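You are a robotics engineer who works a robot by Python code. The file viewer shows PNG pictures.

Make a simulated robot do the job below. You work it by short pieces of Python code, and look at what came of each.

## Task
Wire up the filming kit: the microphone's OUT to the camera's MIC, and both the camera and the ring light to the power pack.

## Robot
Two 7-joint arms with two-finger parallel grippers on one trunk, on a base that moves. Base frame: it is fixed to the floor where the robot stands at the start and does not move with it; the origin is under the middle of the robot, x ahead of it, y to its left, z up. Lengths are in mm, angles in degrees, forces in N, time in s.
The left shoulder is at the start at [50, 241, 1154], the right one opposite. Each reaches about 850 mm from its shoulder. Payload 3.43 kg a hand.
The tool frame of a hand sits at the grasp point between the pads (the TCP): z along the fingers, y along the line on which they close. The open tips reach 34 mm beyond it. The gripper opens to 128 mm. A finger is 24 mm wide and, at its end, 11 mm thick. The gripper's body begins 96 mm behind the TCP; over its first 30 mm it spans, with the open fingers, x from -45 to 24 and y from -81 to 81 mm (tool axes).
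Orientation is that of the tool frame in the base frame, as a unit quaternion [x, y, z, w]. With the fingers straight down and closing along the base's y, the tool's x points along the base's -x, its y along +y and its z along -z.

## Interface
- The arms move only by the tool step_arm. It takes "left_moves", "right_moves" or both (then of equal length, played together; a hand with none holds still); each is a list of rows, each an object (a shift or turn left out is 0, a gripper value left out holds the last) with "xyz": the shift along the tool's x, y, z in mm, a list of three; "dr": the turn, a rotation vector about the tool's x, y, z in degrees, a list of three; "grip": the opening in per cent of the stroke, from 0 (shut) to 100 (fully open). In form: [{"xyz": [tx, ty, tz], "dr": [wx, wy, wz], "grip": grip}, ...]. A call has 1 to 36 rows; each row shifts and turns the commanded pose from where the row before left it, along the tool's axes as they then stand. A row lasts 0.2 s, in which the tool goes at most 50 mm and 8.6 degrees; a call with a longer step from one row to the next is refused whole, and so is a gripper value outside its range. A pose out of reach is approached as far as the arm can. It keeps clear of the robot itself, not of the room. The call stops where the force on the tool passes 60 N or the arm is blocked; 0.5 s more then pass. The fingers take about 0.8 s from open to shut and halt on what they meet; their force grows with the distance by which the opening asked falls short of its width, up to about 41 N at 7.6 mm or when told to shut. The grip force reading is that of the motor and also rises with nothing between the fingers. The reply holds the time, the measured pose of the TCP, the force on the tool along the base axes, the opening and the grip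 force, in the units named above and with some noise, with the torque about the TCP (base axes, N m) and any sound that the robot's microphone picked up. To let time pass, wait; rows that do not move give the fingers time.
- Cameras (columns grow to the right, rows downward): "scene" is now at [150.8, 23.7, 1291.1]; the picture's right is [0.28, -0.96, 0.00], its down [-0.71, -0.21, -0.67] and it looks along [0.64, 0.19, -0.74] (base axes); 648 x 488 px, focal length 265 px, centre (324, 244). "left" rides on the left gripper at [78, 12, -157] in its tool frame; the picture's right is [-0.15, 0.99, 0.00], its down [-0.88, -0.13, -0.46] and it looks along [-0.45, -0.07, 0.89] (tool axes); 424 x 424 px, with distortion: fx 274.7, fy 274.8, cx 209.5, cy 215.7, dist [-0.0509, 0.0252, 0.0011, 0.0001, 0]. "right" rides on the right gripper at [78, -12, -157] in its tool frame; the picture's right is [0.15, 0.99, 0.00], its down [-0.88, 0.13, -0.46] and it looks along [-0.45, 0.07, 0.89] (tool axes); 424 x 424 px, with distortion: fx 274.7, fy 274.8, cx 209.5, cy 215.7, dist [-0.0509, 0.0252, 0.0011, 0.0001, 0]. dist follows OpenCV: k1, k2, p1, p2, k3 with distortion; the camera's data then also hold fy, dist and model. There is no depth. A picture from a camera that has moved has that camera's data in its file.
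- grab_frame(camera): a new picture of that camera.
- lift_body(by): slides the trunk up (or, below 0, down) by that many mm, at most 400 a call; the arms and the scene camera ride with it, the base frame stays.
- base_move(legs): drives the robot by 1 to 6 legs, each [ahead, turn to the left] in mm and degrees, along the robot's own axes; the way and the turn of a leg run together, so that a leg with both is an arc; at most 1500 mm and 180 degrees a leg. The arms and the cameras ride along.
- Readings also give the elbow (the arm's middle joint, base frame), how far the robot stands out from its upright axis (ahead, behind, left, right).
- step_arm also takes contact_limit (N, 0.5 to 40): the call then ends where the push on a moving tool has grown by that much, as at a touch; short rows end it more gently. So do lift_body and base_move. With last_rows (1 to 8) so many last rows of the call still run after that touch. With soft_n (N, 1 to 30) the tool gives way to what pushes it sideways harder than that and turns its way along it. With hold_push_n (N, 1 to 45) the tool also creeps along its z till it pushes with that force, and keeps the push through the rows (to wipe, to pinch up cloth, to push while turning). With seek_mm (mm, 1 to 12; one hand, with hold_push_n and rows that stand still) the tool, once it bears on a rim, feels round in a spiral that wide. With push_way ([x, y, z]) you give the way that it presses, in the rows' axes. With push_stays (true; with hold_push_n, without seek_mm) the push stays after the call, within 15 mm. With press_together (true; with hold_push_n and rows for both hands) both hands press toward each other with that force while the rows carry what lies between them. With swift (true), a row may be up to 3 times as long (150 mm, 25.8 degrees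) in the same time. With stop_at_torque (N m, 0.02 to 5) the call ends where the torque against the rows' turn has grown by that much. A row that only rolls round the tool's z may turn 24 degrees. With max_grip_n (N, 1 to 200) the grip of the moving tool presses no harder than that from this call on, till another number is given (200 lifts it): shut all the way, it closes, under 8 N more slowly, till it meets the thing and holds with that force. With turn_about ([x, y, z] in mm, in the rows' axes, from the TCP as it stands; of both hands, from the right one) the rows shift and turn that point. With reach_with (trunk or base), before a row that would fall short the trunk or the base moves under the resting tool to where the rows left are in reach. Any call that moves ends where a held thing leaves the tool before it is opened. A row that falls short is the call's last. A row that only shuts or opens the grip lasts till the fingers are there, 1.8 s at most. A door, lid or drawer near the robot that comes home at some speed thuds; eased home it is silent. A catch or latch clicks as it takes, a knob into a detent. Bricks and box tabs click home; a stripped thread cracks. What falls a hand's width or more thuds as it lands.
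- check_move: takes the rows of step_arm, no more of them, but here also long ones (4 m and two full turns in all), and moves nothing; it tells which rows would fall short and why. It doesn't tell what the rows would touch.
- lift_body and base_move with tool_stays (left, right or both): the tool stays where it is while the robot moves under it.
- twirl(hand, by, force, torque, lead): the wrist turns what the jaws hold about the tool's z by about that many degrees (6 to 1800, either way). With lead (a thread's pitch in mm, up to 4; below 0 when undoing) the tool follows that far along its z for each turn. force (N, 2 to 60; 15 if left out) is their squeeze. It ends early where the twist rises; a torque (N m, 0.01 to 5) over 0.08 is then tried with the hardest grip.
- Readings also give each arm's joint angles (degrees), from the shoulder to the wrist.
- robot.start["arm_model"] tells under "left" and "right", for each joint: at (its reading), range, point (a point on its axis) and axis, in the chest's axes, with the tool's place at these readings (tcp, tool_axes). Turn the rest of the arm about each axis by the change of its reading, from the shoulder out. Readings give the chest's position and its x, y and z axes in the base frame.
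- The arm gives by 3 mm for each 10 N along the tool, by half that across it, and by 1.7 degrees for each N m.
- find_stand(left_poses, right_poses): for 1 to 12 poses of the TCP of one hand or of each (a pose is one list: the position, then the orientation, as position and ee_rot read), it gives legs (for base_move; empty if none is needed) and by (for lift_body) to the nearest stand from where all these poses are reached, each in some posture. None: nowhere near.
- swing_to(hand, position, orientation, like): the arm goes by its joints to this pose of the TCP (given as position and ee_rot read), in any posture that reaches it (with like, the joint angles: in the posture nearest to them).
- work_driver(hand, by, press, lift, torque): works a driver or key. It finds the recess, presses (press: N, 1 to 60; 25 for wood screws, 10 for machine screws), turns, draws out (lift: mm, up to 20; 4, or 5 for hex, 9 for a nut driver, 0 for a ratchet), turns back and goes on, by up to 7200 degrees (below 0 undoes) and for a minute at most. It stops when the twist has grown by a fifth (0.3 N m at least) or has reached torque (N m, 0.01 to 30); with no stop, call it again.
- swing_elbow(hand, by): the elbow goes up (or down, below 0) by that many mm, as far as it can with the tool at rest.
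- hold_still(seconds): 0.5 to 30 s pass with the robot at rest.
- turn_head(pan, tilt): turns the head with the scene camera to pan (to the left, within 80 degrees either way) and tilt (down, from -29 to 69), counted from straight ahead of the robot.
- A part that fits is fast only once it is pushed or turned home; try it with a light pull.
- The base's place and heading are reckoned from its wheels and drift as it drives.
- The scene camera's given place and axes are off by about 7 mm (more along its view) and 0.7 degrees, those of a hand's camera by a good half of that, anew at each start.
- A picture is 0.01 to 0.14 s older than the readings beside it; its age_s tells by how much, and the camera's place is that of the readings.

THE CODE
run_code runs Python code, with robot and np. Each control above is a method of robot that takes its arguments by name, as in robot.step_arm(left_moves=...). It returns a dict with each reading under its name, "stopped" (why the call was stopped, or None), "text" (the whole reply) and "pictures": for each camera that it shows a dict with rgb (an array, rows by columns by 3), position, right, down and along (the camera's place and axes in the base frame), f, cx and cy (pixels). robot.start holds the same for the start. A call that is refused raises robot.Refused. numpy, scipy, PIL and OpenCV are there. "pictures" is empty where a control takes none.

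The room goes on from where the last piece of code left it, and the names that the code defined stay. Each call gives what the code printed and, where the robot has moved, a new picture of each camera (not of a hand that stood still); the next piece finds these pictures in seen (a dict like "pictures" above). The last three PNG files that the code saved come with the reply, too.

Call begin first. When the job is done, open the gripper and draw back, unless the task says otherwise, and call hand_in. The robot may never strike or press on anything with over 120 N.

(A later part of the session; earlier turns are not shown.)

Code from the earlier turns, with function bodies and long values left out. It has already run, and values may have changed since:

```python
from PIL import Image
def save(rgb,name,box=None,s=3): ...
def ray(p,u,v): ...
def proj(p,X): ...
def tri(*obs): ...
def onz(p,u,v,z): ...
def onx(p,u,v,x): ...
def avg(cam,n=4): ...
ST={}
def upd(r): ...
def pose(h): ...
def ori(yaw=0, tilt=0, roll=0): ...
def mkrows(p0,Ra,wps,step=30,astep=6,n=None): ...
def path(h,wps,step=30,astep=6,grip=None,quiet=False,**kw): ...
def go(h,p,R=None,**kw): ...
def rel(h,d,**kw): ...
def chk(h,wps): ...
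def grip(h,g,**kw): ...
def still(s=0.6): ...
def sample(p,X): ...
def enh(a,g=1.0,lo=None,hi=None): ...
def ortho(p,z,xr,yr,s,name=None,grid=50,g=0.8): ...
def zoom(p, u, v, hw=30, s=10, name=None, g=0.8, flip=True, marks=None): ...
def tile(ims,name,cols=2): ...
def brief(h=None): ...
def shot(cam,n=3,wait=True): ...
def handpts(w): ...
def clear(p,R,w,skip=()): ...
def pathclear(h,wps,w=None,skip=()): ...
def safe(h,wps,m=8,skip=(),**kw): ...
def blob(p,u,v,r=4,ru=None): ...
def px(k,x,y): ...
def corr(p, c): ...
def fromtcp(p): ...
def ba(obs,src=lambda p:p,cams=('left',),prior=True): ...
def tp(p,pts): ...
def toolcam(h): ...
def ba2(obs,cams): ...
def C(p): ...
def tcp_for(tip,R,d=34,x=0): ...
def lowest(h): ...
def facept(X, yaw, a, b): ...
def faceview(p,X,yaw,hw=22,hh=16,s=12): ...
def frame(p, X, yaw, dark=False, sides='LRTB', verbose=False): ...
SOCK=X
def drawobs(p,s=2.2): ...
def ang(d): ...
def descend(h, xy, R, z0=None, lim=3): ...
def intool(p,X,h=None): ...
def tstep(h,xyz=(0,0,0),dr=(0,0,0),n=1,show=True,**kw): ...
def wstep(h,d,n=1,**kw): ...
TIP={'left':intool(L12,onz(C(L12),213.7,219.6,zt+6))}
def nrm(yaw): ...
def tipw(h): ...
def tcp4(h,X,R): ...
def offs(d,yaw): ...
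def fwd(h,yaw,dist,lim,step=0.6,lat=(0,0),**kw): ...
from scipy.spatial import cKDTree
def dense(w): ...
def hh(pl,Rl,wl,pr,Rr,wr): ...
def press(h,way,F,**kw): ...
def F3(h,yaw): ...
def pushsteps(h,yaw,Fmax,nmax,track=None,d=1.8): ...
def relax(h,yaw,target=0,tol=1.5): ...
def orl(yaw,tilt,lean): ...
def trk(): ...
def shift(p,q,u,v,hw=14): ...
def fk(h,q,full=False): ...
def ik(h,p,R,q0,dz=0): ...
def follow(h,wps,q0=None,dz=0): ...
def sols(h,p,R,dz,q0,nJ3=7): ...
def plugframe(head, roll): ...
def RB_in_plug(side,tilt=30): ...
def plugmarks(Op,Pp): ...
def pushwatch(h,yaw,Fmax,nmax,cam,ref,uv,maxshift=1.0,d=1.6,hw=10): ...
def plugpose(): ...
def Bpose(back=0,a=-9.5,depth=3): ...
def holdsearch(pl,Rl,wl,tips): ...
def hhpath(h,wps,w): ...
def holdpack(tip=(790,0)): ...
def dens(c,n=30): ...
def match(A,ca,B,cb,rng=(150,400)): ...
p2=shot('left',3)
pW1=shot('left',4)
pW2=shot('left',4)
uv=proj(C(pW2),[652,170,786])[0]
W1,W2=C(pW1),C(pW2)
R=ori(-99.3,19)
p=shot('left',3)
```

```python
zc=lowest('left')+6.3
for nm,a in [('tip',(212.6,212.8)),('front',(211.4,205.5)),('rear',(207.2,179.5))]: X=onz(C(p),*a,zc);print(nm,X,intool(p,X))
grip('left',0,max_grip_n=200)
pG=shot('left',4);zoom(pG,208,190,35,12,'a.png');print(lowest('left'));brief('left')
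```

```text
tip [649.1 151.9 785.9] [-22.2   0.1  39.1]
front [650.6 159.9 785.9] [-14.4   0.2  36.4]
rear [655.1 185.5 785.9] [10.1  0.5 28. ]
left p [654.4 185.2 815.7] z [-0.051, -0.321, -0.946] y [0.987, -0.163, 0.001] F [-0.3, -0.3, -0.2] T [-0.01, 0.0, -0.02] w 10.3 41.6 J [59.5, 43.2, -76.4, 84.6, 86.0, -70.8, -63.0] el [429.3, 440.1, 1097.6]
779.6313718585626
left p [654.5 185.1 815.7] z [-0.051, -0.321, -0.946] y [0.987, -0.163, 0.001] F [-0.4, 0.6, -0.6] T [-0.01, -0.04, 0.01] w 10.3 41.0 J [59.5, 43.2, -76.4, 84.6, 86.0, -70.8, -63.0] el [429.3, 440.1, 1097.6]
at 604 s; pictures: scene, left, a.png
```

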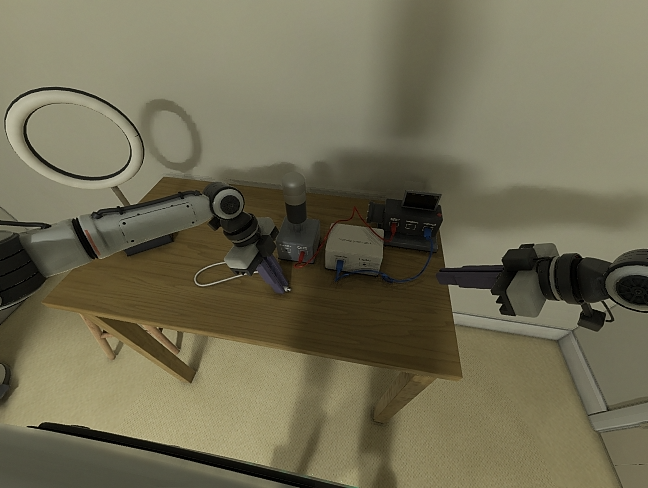

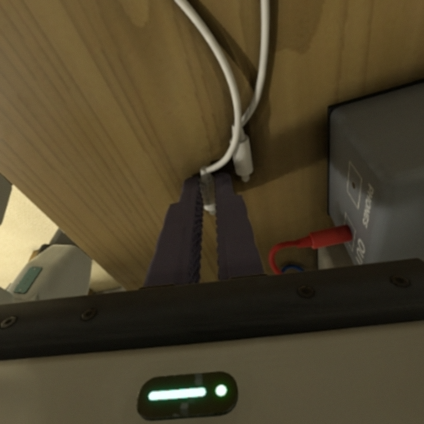

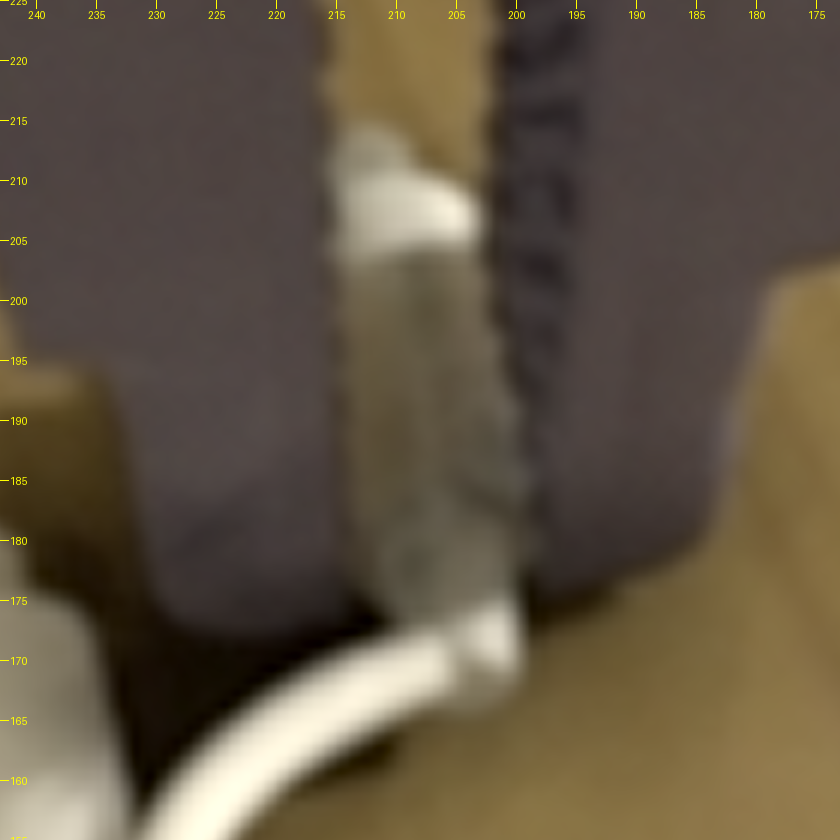

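```python
X=onz(C(pG),212.3,214.6,lowest('left')+6.3+2.4);X[2]-=2.4;TIP['left']=intool(pG,X);print(TIP['left'])
R=ori(-99.3,19)
wstep('left',[-5,0,55],n=6)
p=shot('left',3);zoom(p,208,190,35,12,'a.png')
R1=ori(-55,19);R2=ori(-0.4,19)
S=np.array([729.9,-21.2,825.1]);SOCK['pl']=S
wps=[(tcp4('left',[625,80,850],R1),R1),(tcp4('left',[660,-21,850],R2),R2),(tcp4('left',S-nrm(-0.4)*25+[0,0,3],R2),R2)]
print(hhpath('left',wps,11))
safe('left',wps,step=15,astep=5,contact_limit=6)
grip('right',45)
pl=shot('left',4);pr=shot('right',4)
zoom(pl,208,205,45,10,'b.png',marks=proj(C(pl),[S,tipw('left')]));uv=proj(C(pr),S)[0];zoom(pr,uv[0]+12,uv[1],45,10,'c.png',marks=proj(C(pr),[S,tipw('left')]))
```

```text
[-21.8  -0.2  38.9]
left p [649.6 184.9 870.9] z [-0.056, -0.324, -0.944] y [0.987, -0.161, -0.003] F [0.8, -0.4, 0.2] T [0.02, 0.01, -0.03] w 10.3 40.4 J [63.4, 46.1, -73.8, 90.7, 88.3, -76.7, -59.0] el [430.4, 450.5, 1113.4]
61.405347159209434
left p [673.  -22.  855.5] z [0.329, 0.009, -0.944] y [0.004, 1.0, 0.011] F [-0.2, 0.2, 0.1] T [0.02, -0.01, -0.03] w 10.3 41.1 J [58.7, 6.7, -75.8, 84.9, 39.5, -90.6, 71.4] el [490.3, 256.4, 1057.1]
right p [ 651.  -190.6  930.3] z [0.406, 0.583, -0.704] y [-0.82, 0.572, -0.0] F [0.0, 0.3, 0.4] T [0.02, 0.02, -0.01] w 58.3 0.0 J [79.5, 68.9, -100.6, 114.2, 89.5, -28.6, -15.9] el [343.8, -526.4, 1189.2]
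at 619 s; pictures: scene, right, left, a.png, b.png, c.png
```

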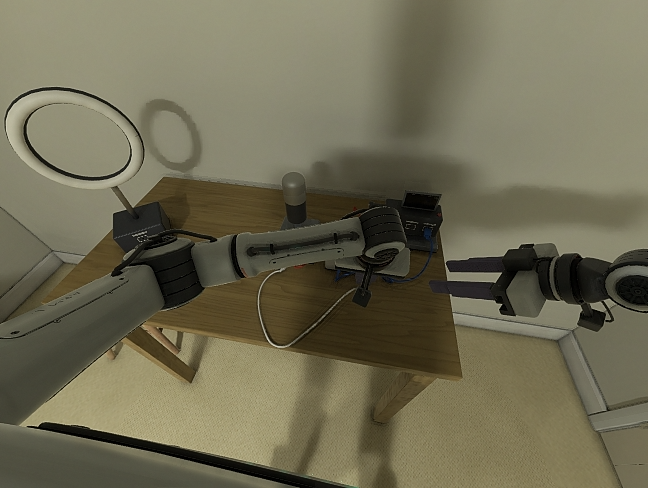

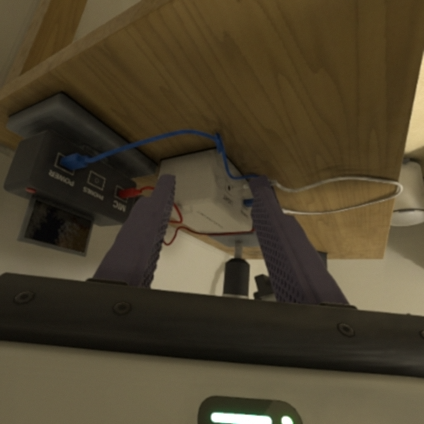

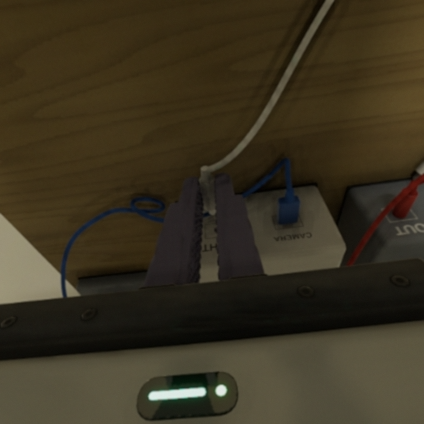

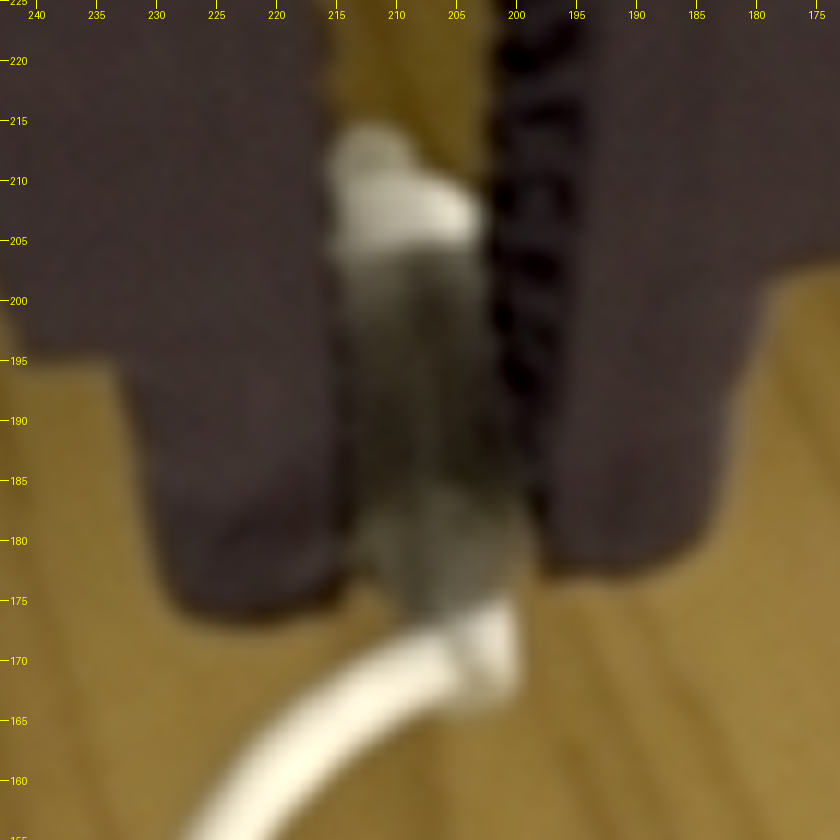

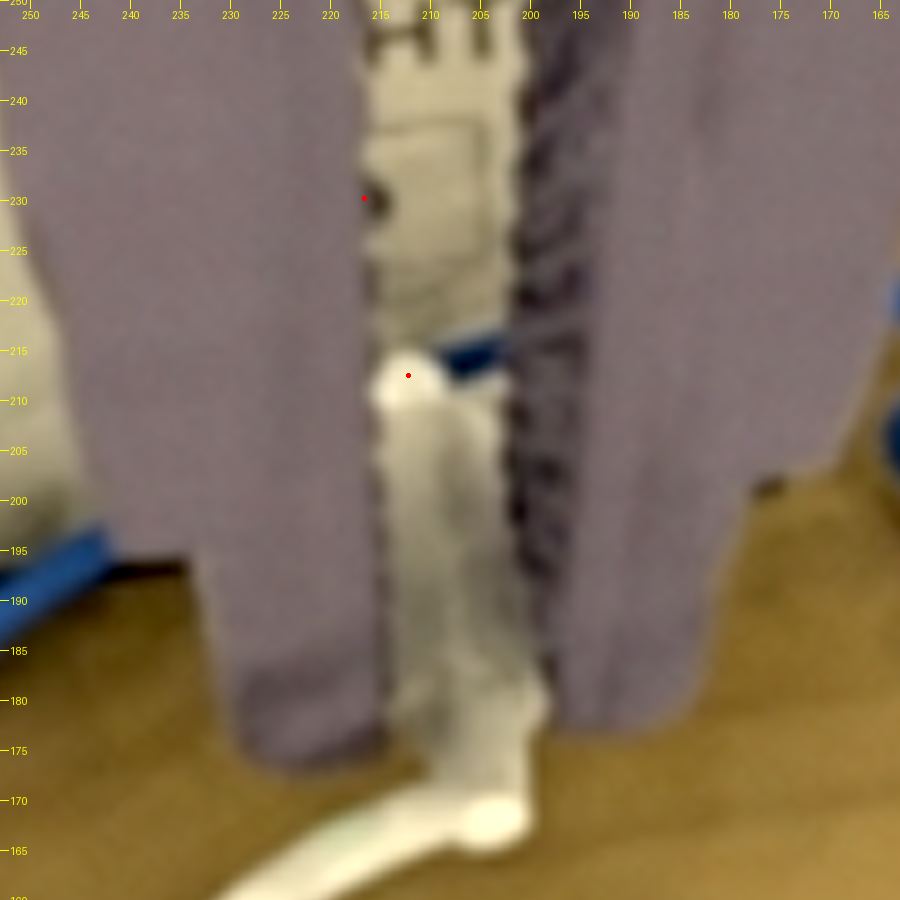

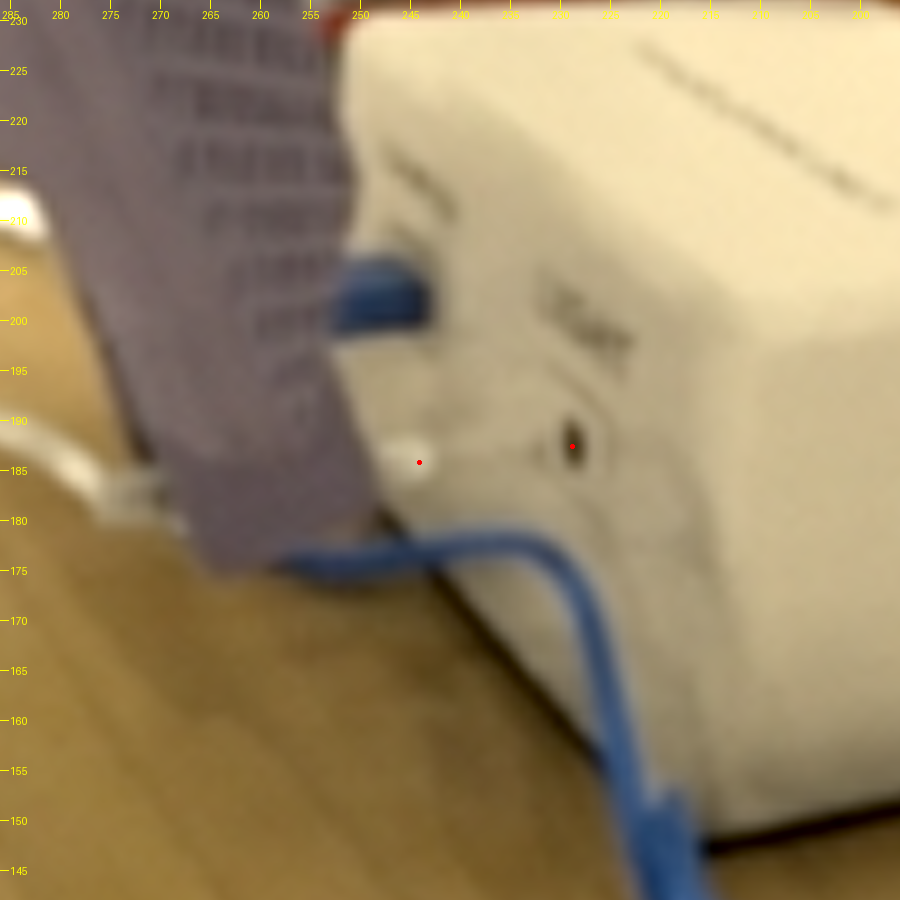

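```python
TIP['left']=TIP['left']+np.array([-1.4,0,0.5])
print(tipw('left'))
d=S-nrm(-0.4)*4-tipw('left');print(d)
wstep('left',d,n=10,contact_limit=4)
grip('right',65)
pl=shot('left',4);pr=shot('right',4);print(tipw('left'))
zoom(pl,210,212,22,20,'b.png',marks=proj(C(pl),[S,tipw('left')]));uv=proj(C(pr),S)[0];zoom(pr,uv[0]+8,uv[1],22,20,'c.png',marks=proj(C(pr),[S,tipw('left')]))
```

```text
[708.1 -22.1 826.1]
[17.8  0.9 -1. ]
left p [689.  -20.3 856.7] z [0.329, 0.009, -0.944] y [0.004, 1.0, 0.011] F [-0.2, 0.0, -0.6] T [-0.02, 0.01, -0.01] w 10.3 41.4 J [60.2, 6.2, -76.0, 81.0, 40.9, -88.2, 69.3] el [491.5, 251.9, 1068.6]
right p [ 651.  -190.6  930.3] z [0.406, 0.583, -0.704] y [-0.82, 0.572, -0.0] F [-0.1, -0.6, -0.3] T [0.02, 0.01, -0.03] w 83.0 0.1 J [79.4, 68.9, -100.6, 114.1, 89.5, -28.6, -15.9] el [350.7, -524.0, 1187.9]
[723.8 -20.5 827.1]
at 624 s; pictures: scene, right, left, b.png, c.png
```

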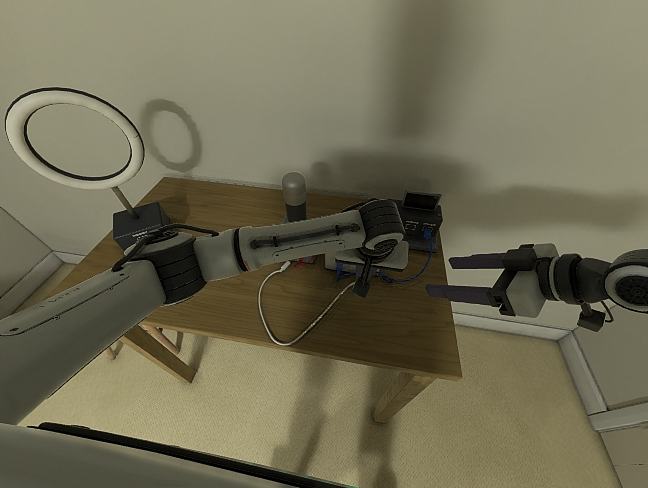

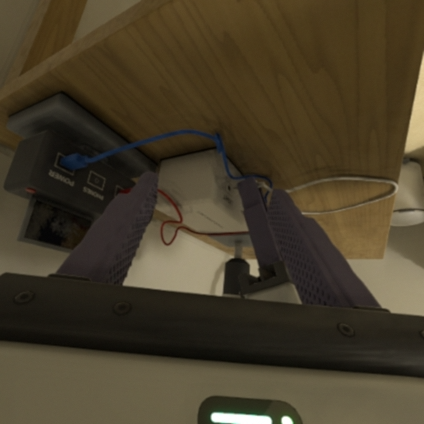

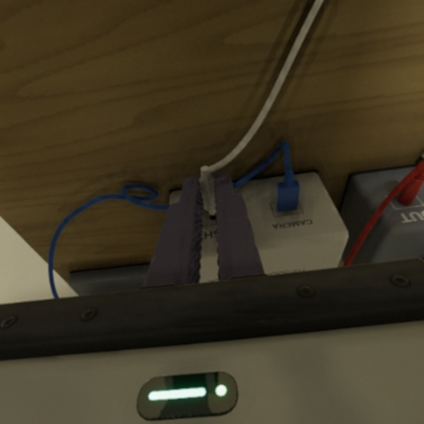

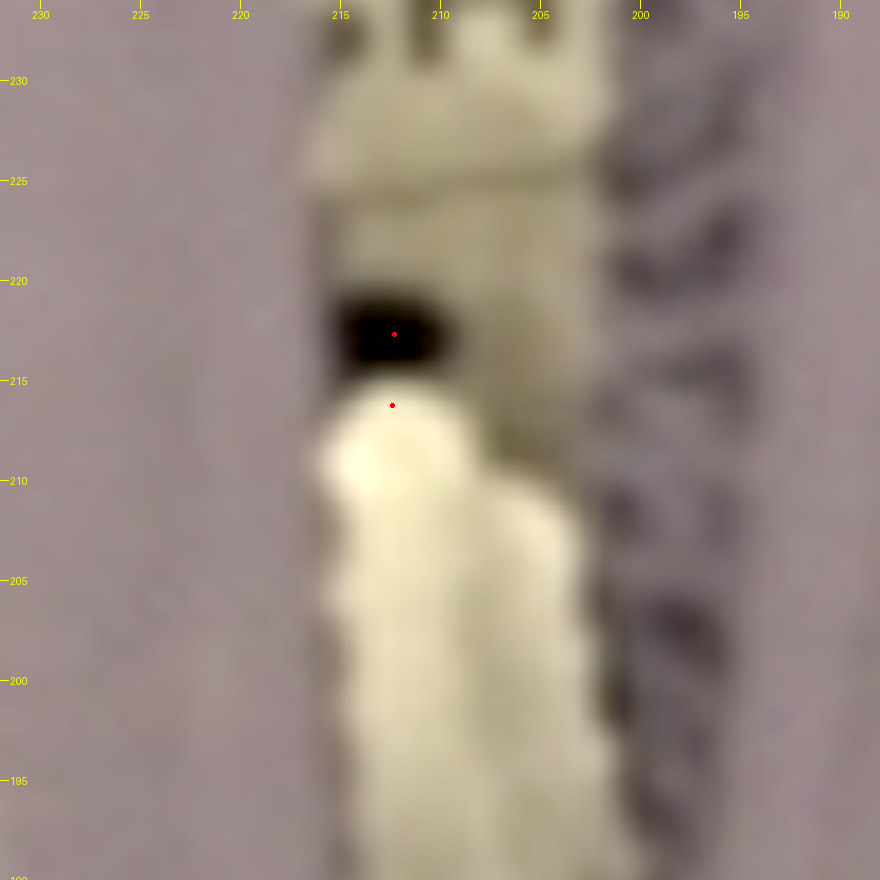

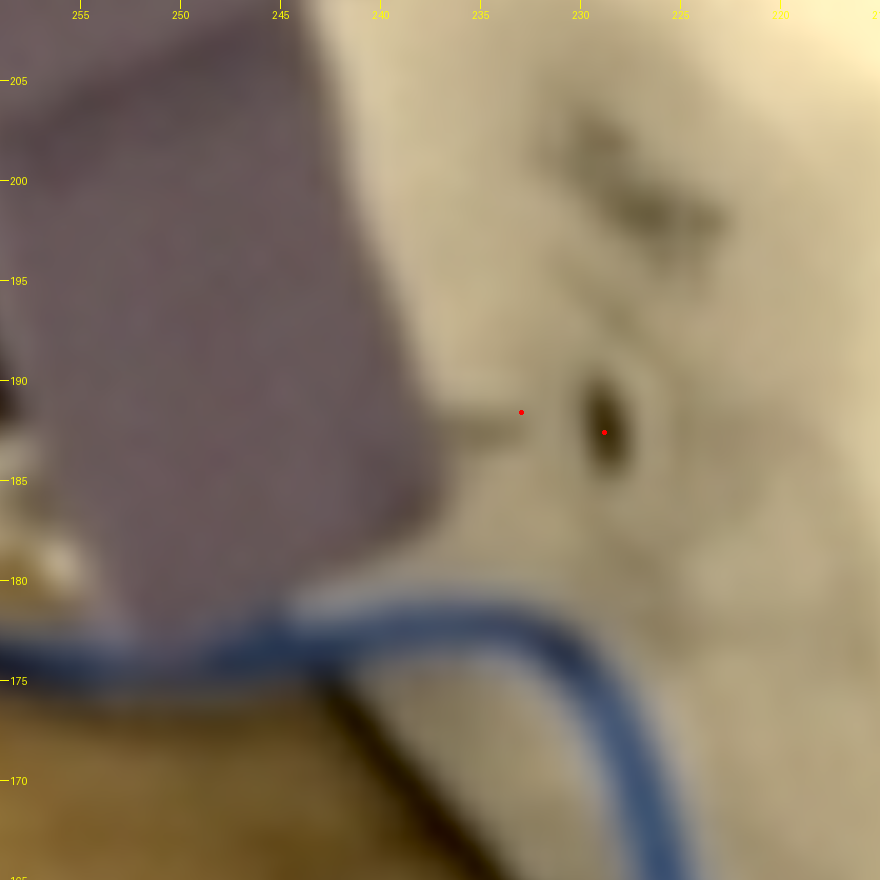

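```python
fwd('left',-0.4,2,None,lat=(-0.4,-1.9))
pl=shot('left',3);pr=shot('right',3)
a=zoom(pl,210,212,22,10,marks=proj(C(pl),[S,tipw('left')]));b=zoom(pr,236,187,22,10,marks=proj(C(pr),[S,tipw('left')]))
ref=pl
fwd('left',-0.4,13,5)
pl=shot('left',3);pr=shot('right',3)
c=zoom(pl,210,212,22,10,marks=proj(C(pl),[S,tipw('left')]));d=zoom(pr,236,187,22,10,marks=proj(C(pr),[S,tipw('left')]))
im=Image.new('RGB',(880,880));[im.paste(x,(440*(i%2),440*(i//2))) for i,x in enumerate([a,b,c,d])];im.save('a.png')
```

```text
tip [726.1 -21.  824.1] F(n,l,u) [ 0.3  0.3 -0.2] T [-0.01, -0.01, -0.02] w 10.3 []
tip [733.  -20.3 824.2] F(n,l,u) [-0.1 -0.5  2. ] T [0.04, -0.05, 0.0] w 10.3 ["stopped in row 16 (left hand): the force on the tool changed by as much as was asked; the commanded pose now lies on the row's line, as far along as the tool got"]
at 632 s; pictures: scene, left, a.png
```

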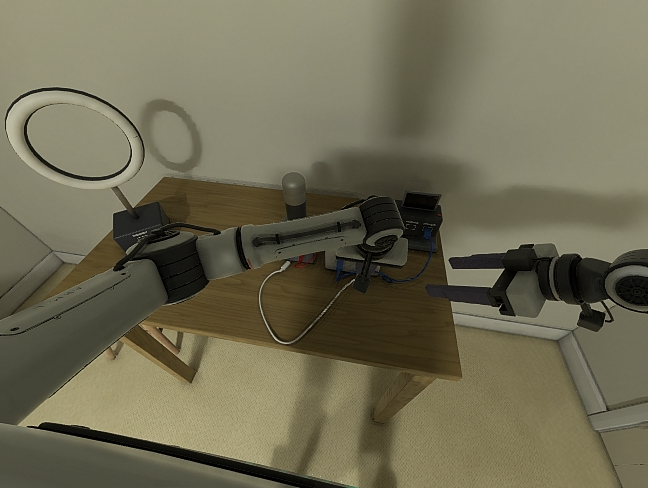

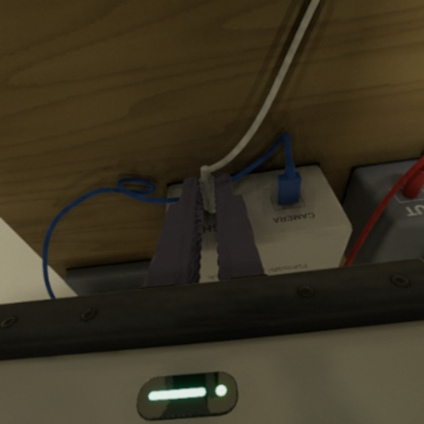

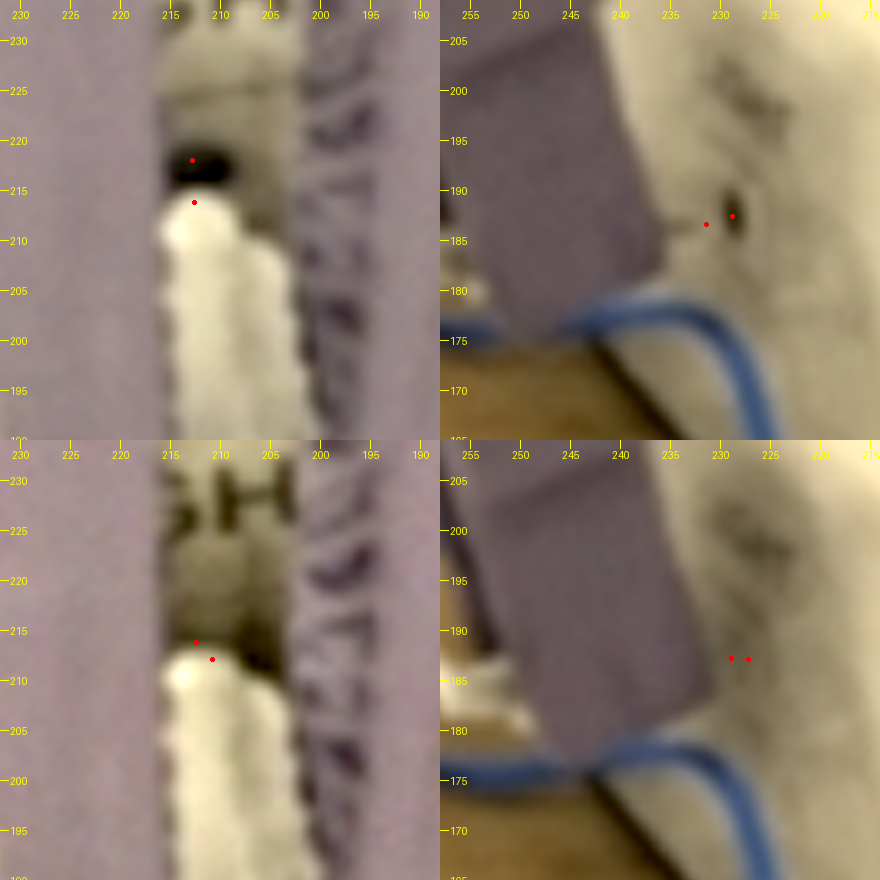

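```python
fwd('left',-0.4,6,5,lat=(0,0.4))
grip('right',3)
Rr=ori(75,30,-90);low=min(Rr.apply([x,y,0])[2] for x in(-12,12) for y in(-13,13))
for tip in [(790,0),(790,10),(795,15),(800,20)]:
    wps=[([690,-210,1010],ori(62,35,-45)),([750,-130,1030],Rr),(tcp_for([tip[0],tip[1],854-low+15],Rr),Rr),(tcp_for([tip[0],tip[1],854-low],Rr),Rr)]
    print(tip,hhpath('right',wps,4),hhpath('right',wps[:1],4),hhpath('right',wps[:2],4),hh(*pose('left'),11,*wps[-1],4))
```

```text
tip [733.1 -20.3 824.3] F(n,l,u) [-2.2  0.1  2.7] T [0.02, -0.05, 0.0] w 10.3 ["stopped in row 6 (left hand): the force on the tool changed by as much as was asked; the commanded pose now lies on the row's line, as far along as the tool got"]
right p [ 650.1 -190.4  930.8] z [0.408, 0.583, -0.702] y [-0.819, 0.573, -0.0] F [-0.5, 0.8, -0.4] T [0.01, 0.0, -0.02] w 4.7 0.0 J [79.4, 69.0, -100.6, 114.2, 89.3, -28.5, -15.8] el [345.4, -525.4, 1188.0]
(790, 0) 7.164001440060982 53.387432747480545 37.0456136949434 7.164001440061194
(790, 10) 4.966348234736994 53.387432747480545 37.0456136949434 6.6931098796770945
(795, 15) 7.86787199393233 53.387432747480545 37.0456136949434 8.77002794504072
(800, 20) 9.727240186246252 53.387432747480545 37.0456136949434 12.503525217814474
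at 636 s; pictures: scene, right
```

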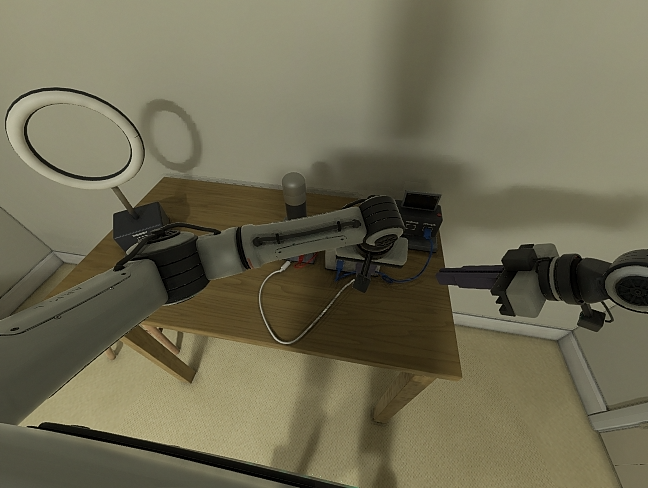

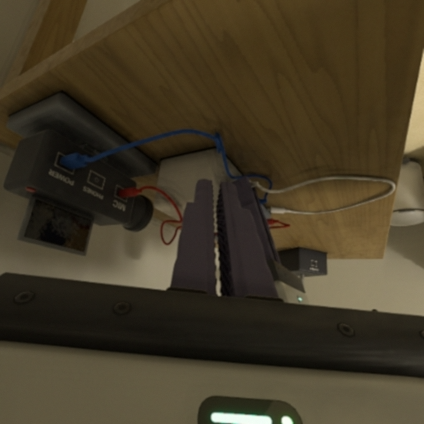

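```python
pl_,Rl_=pose('left');pl2=pl_+nrm(-0.4)*8
tree=cKDTree(np.vstack([Rl_.apply(dense(11))+pl_,Rl_.apply(dense(11))+pl2]));D=dense(4)
res=[]
for tip in [(790,0),(800,5),(795,-10)]:
  for yaw in(75,85,95,105,115):
    for tilt in(20,30,40,50):
      for roll in(-110,-90,-70):
        Rr=ori(yaw,tilt,roll);low=min(Rr.apply([x,y,0])[2] for x in(-12,12) for y in(-13,13))
        p_=tcp_for([tip[0],tip[1],854-low],Rr)
        d=tree.query(Rr.apply(D)+p_)[0].min();c=clear(p_,Rr,4,('pack',));k=min(c,key=c.get)
        res.append((min(d,c[k]),round(d,1),k,round(c[k],1),tip,yaw,tilt,roll))
res.sort(reverse=True)
for r_ in res[:25]: print(r_[1:])
```

```text
(np.float64(46.1), 'cambody', np.float64(44.1), (800, 5), 95, 20, -90)
(np.float64(46.1), 'cambody', np.float64(43.6), (800, 5), 95, 30, -90)
(np.float64(52.2), 'camscreen', np.float64(43.3), (790, 0), 115, 20, -70)
(np.float64(42.0), 'cambody', np.float64(44.7), (800, 5), 105, 20, -70)
(np.float64(41.3), 'cambody', np.float64(49.1), (795, -10), 95, 20, -90)
(np.float64(41.3), 'redplug2', np.float64(45.5), (795, -10), 95, 30, -90)
(np.float64(39.1), 'cambody', np.float64(48.8), (795, -10), 105, 20, -70)
(np.float64(57.1), 'camscreen', np.float64(38.5), (795, -10), 115, 20, -70)
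(np.float64(37.1), 'cambody', np.float64(54.1), (790, 0), 95, 20, -90)
(np.float64(49.1), 'camscreen', np.float64(37.1), (800, 5), 105, 30, -70)
(np.float64(35.9), 'camscreen', np.float64(52.2), (790, 0), 95, 30, -90)
(np.float64(45.4), 'camscreen', np.float64(35.9), (795, -10), 105, 30, -70)
(np.float64(35.8), 'camscreen', np.float64(35.5), (790, 0), 105, 20, -90)
(np.float64(39.1), 'camscreen', np.float64(35.3), (790, 0), 105, 30, -70)
(np.float64(61.8), 'camscreen', np.float64(33.7), (800, 5), 115, 20, -70)
(np.float64(57.9), 'camscreen', np.float64(33.4), (790, 0), 115, 30, -70)
(np.float64(33.2), 'cambody', np.float64(54.3), (790, 0), 105, 20, -70)
(np.float64(40.9), 'camscreen', np.float64(31.2), (795, -10), 95, 40, -90)
(np.float64(36.1), 'camscreen', np.float64(31.2), (790, 0), 95, 40, -90)
(np.float64(30.9), 'cambody', np.float64(45.9), (800, 5), 75, 20, -110)
(np.float64(40.2), 'camscreen', np.float64(30.8), (795, -10), 105, 20, -90)
(np.float64(43.6), 'camscreen', np.float64(30.3), (790, 0), 105, 30, -90)
(np.float64(29.4), 'cambody', np.float64(48.1), (800, 5), 85, 20, -90)
(np.float64(29.3), 'camscreen', np.float64(31.2), (800, 5), 85, 40, -90)
(np.float64(45.7), 'cambody', np.float64(29.3), (800, 5), 95, 40, -90)
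at 636 s; pictures: none, as the robot has not moved
```

```python
Rr=ori(95,30,-90);low=min(Rr.apply([x,y,0])[2] for x in(-12,12) for y in(-13,13))
HW=[([690,-220,1010],ori(62,35,-45)),([770,-160,1040],ori(85,30,-90)),([790,-70,990],Rr),(tcp_for([794,0,854-low+15],Rr),Rr)]
m=hhpath('right',HW,4);print('hh',m,pathclear('right',HW))
p_,R_=pose('right');print(robot.check_move(right_moves=mkrows(p_,R_,HW,45,8))['text'][:400])
```

```text
hh 50.30763711191919 {'pack': 13.8, 'camscreen': 50.0, 'cambody': 50.2}
every row is in reach
at 636 s; pictures: scene
```

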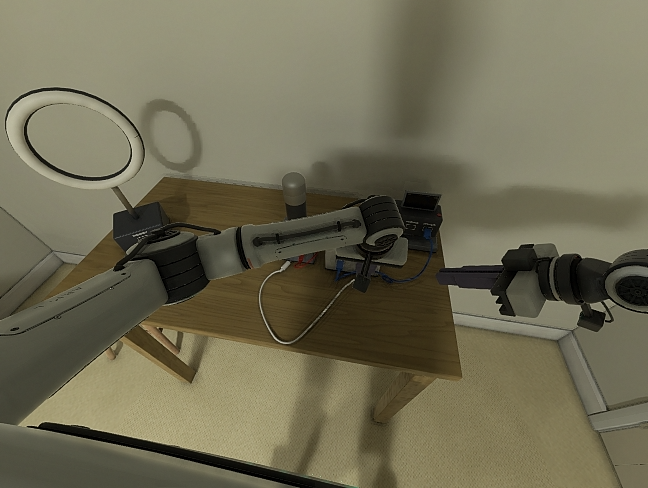

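```python
safe('right',HW[:2],step=20)
safe('right',HW[2:],step=12,contact_limit=6)
p=shot('right',2);zoom(p,212,180,110,4,'a.png');brief('left')
```

```text
right p [ 771.1 -158.3 1040.2] z [0.043, 0.495, -0.868] y [-0.077, -0.864, -0.497] F [-0.5, 0.0, 0.0] T [0.01, 0.01, -0.02] w 4.7 0.0 J [89.7, 34.0, -83.5, 62.5, 112.0, -79.2, -148.0] el [488.4, -401.0, 1216.3]
right p [793.7 -18.5 904.7] z [-0.043, 0.499, -0.866] y [0.077, -0.862, -0.501] F [0.1, 0.2, -0.4] T [0.01, 0.0, -0.01] w 4.7 0.0 J [77.6, 2.2, -82.2, 25.8, 107.7, -73.9, -168.2] el [523.1, -236.3, 1153.6]
left p [698.4 -20.1 854. ] z [0.327, 0.007, -0.945] y [0.007, 1.0, 0.009] F [-2.2, -0.5, 1.6] T [-0.01, -0.01, -0.01] w 10.3 41.4 J [60.3, 5.5, -75.6, 78.2, 41.0, -86.9, 67.6] el [495.1, 250.6, 1068.0]
at 649 s; pictures: scene, right, a.png
```

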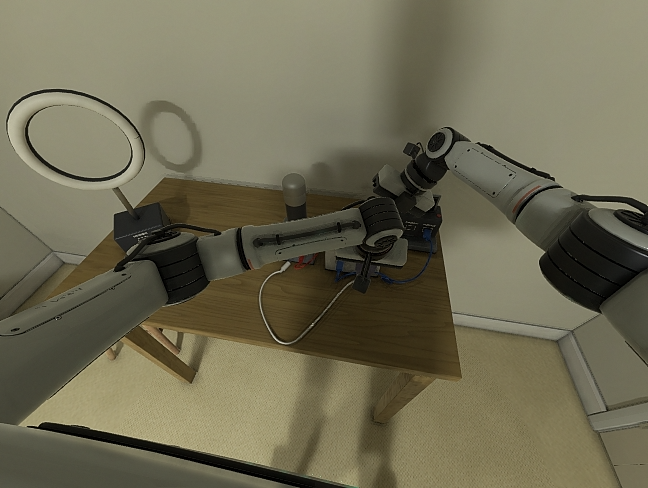

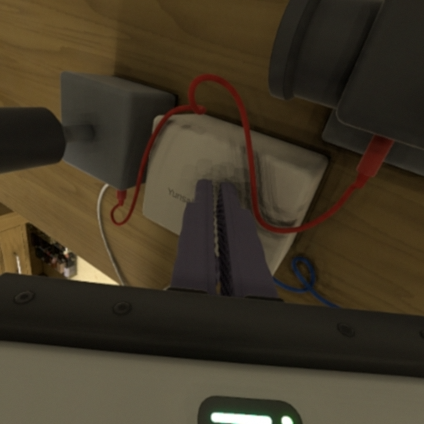

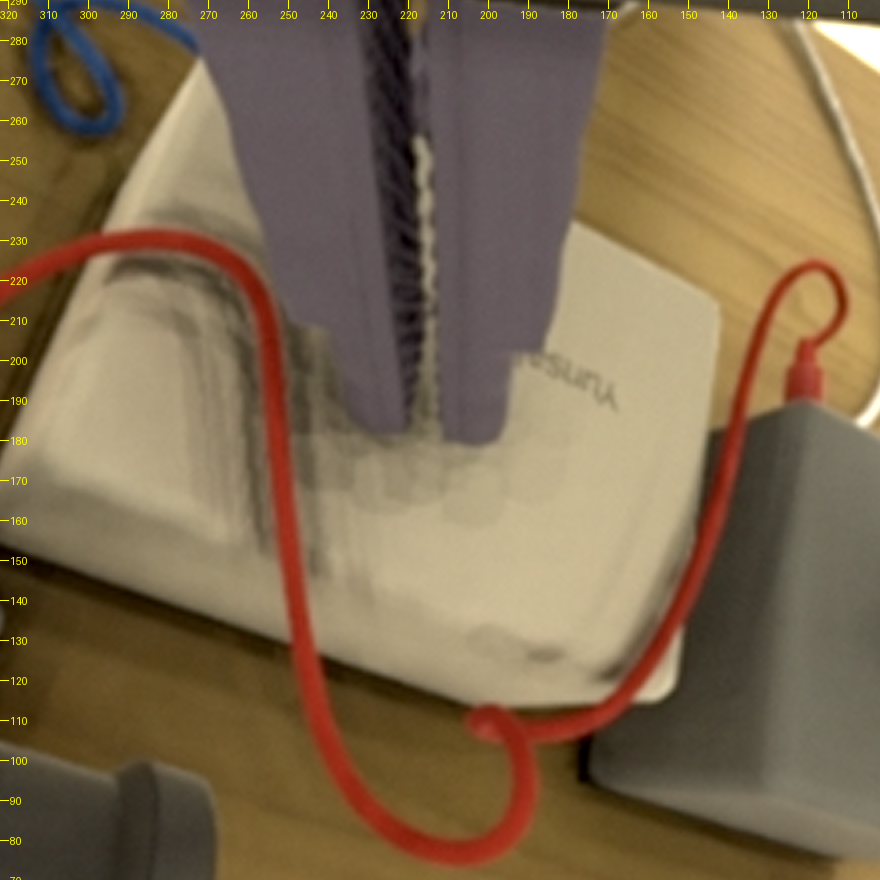

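```python
print(robot.check_move(right_moves=[{'xyz':list(pose('right')[1].inv().apply([0,0,-25.]))}])['text'][:300])
rel('right',[0,0,-22],step=1.2,contact_limit=3)
assert ST['stopped']
press('right',[0,0,-1],22)
brief('left')
```

```text
every row is in reach
right p [793.9 -19.9 896. ] z [-0.04, 0.499, -0.866] y [0.078, -0.862, -0.501] F [1.0, -0.7, 0.5] T [0.0, -0.01, 0.01] w 4.7 0.1 J [76.9, 1.7, -81.9, 24.5, 107.3, -73.5, -169.1] el [522.0, -230.4, 1151.6]
  >> ["stopped in row 9 (right hand): the force on the tool changed by as much as was asked; the commanded pose now lies on the row's line, as far along as the tool got"]
right p [794.1 -20.4 895.5] z [-0.046, 0.501, -0.864] y [0.079, -0.861, -0.503] F [-6.7, -4.5, 22.0] T [-0.08, 0.3, 0.02] w 3.8 0.0 J [76.9, -0.5, -81.1, 19.8, 107.5, -74.6, -171.7] el [523.1, -220.3, 1149.4]
left p [698.  -20.2 855. ] z [0.324, 0.007, -0.946] y [0.007, 1.0, 0.009] F [-1.0, 0.9, -3.3] T [0.0, 0.1, 0.03] w 10.3 40.9 J [60.2, 5.4, -75.6, 78.0, 41.1, -86.9, 67.5] el [496.4, 248.9, 1069.6]
at 654 s; pictures: scene, right
```

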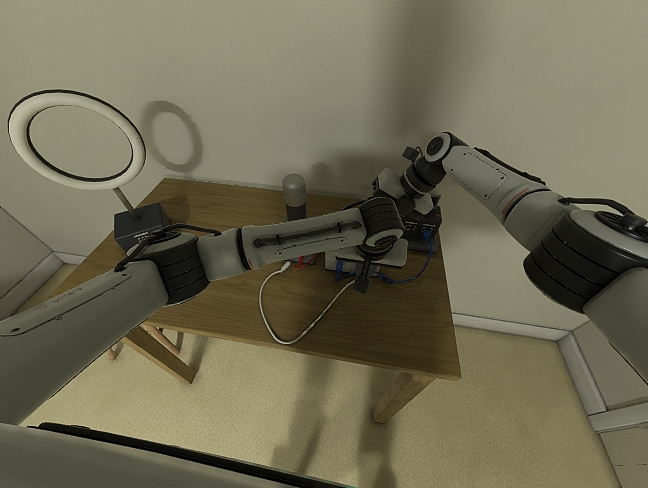

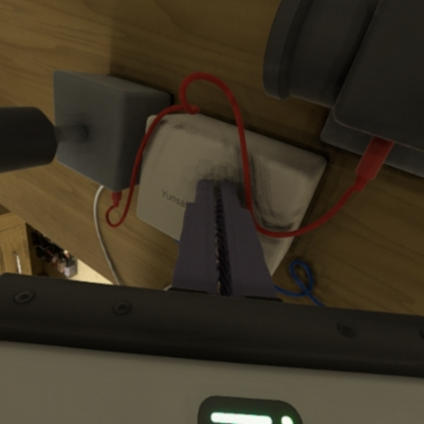

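```python
ref=shot('right',3)
n=pushwatch('left',-0.4,16,10,'right',ref,(145,122),maxshift=1.5)
print(n);brief('right')
pl=shot('left',3);zoom(pl,210,205,40,11,'a.png',marks=proj(C(pl),[S,tipw('left')]))
```

```text
tip [732.7 -22.  824.5] F(n,l,u) [-3.4  0.4 -2.5] T [0.03, 0.17, 0.02] w 10.3 []
   shift [0. 0.]
tip [733.9 -19.9 825. ] F(n,l,u) [-4.6  1.6 -2.1] T [0.09, 0.19, 0.03] w 10.3 []
   shift [0. 0.]
tip [736.2 -20.8 825.2] F(n,l,u) [-5.7  3.2  1.2] T [0.08, 0.16, 0.06] w 10.3 []
   shift [0.  0.2]
tip [735.5 -21.1 823.8] F(n,l,u) [-8.7  2.9  1. ] T [0.08, 0.27, 0.07] w 10.3 []
   shift [0.  0.2]
tip [736.  -20.4 824.8] F(n,l,u) [-10.9   1.2   1.3] T [0.05, 0.29, 0.03] w 10.3 []
   shift [0.  0.2]
tip [738.4 -22.1 824.7] F(n,l,u) [-7.1 -1.   0.2] T [0.01, 0.22, 0.03] w 10.3 ['heard: snap']
   shift [0.  0.2]
tip [739.7 -20.9 825.7] F(n,l,u) [-7.7  2.2 -0.8] T [0.08, 0.24, 0.05] w 10.3 []
   shift [0.  0.2]
2
right p [794.2 -20.3 895.5] z [-0.044, 0.503, -0.863] y [0.079, -0.86, -0.504] F [-5.3, -5.3, 21.2] T [-0.06, 0.22, 0.06] w 3.8 0.0 J [76.9, -0.7, -81.0, 19.3, 107.5, -74.5, -172.0] el [520.9, -218.7, 1149.8]
at 664 s; pictures: scene, left, a.png
```

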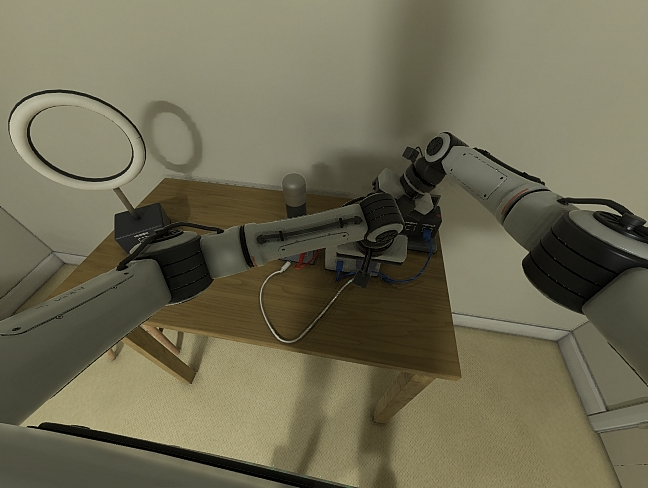

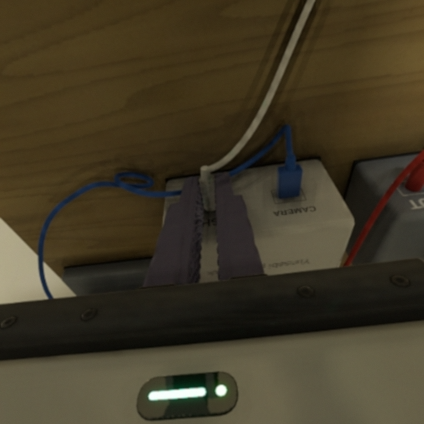

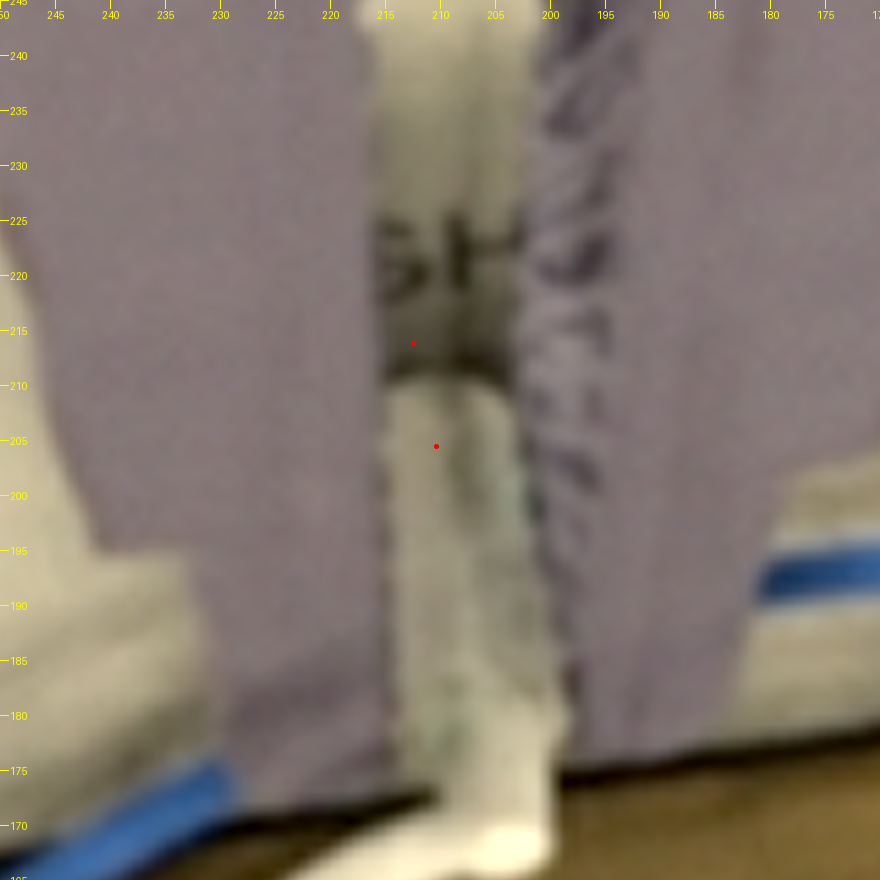

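```python
for i in range(4):
    fwd('left',-0.4,1.4,None)
    if -F3('left',-0.4)[0]>14: break
relax('left',-0.4,0)
grip('left',22)
wstep('left',[-15,0,45],n=6)
wstep('right',[0,0,15],n=4)
safe('right',[HW[2],HW[1],HW[0],([650,-190,930],ori(55,45))],step=20)
grip('right',60)
pl=shot('left',4);pr=shot('right',4)
uv=proj(C(pl),S)[0];zoom(pl,*uv,50,9,'b.png');uv=proj(C(pr),S)[0];zoom(pr,uv[0]+10,uv[1],40,11,'c.png')
```

```text
tip [739.9 -20.9 825.8] F(n,l,u) [-8.8  0.  -0.4] T [0.01, 0.23, 0.03] w 10.3 []
tip [740.  -20.3 825.8] F(n,l,u) [-11.3   2.    0.7] T [0.06, 0.33, 0.06] w 10.3 []
tip [740.1 -20.4 825.7] F(n,l,u) [-12.8   2.6   2. ] T [0.05, 0.31, 0.09] w 10.3 []
tip [740.  -20.4 825.7] F(n,l,u) [-14.1   1.5   1. ] T [0.08, 0.37, 0.07] w 10.3 []
tip [740.1 -20.4 825.8] F(n,l,u) [-5.6 -0.3 -2. ] T [0.01, 0.24, 0.04] w 10.3 []
tip [740.  -20.3 825.7] F(n,l,u) [-4.3 -0.8 -1.8] T [0.04, 0.2, -0.03] w 10.3 []
tip [740.  -20.4 825.8] F(n,l,u) [-0.9 -2.8 -2.3] T [-0.04, 0.12, -0.04] w 10.3 []
tip [740.1 -20.3 825.9] F(n,l,u) [ 1.3 -2.5 -0.2] T [-0.05, 0.0, -0.08] w 10.3 []
tip [740.  -20.3 825.8] F(n,l,u) [-2.1 -0.3  0.9] T [-0.03, 0.06, -0.01] w 10.3 []
left p [708.2 -21.  852.7] z [0.329, 0.005, -0.944] y [0.007, 1.0, 0.007] F [0.0, -0.2, -0.2] T [0.0, -0.02, 0.05] w 28.5 0.1 J [60.3, 4.7, -75.2, 75.4, 40.8, -85.6, 65.9] el [493.4, 245.6, 1068.5]
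left p [692.7 -21.  897. ] z [0.329, 0.005, -0.944] y [0.007, 1.0, 0.007] F [-1.0, 0.3, -0.1] T [0.0, 0.0, 0.0] w 28.5 0.1 J [62.6, 6.0, -72.7, 82.8, 42.7, -92.7, 68.1] el [501.5, 253.1, 1080.1]
right p [792.9 -18.7 896.8] z [-0.04, 0.499, -0.866] y [0.078, -0.862, -0.501] F [0.2, -0.2, 0.1] T [0.01, 0.02, 0.02] w 4.9 0.1 J [76.7, 2.2, -81.0, 25.8, 106.2, -73.6, -168.3] el [522.4, -235.1, 1148.9]
right p [ 651.9 -189.5  931.1] z [0.403, 0.581, -0.707] y [-0.82, 0.572, 0.002] F [-0.6, 1.4, -0.5] T [-0.01, 0.01, 0.03] w 4.9 0.0 J [71.7, 68.8, -91.5, 113.8, 87.8, -31.6, -15.9] el [343.6, -522.7, 1173.6]
right p [ 651.9 -189.5  931.1] z [0.403, 0.581, -0.707] y [-0.82, 0.572, 0.002] F [0.4, 0.2, 0.7] T [-0.01, 0.02, 0.03] w 76.9 0.0 J [71.7, 68.8, -91.5, 113.8, 87.8, -31.6, -15.9] el [343.6, -522.7, 1173.6]
at 689 s; pictures: scene, right, left, b.png, c.png
```

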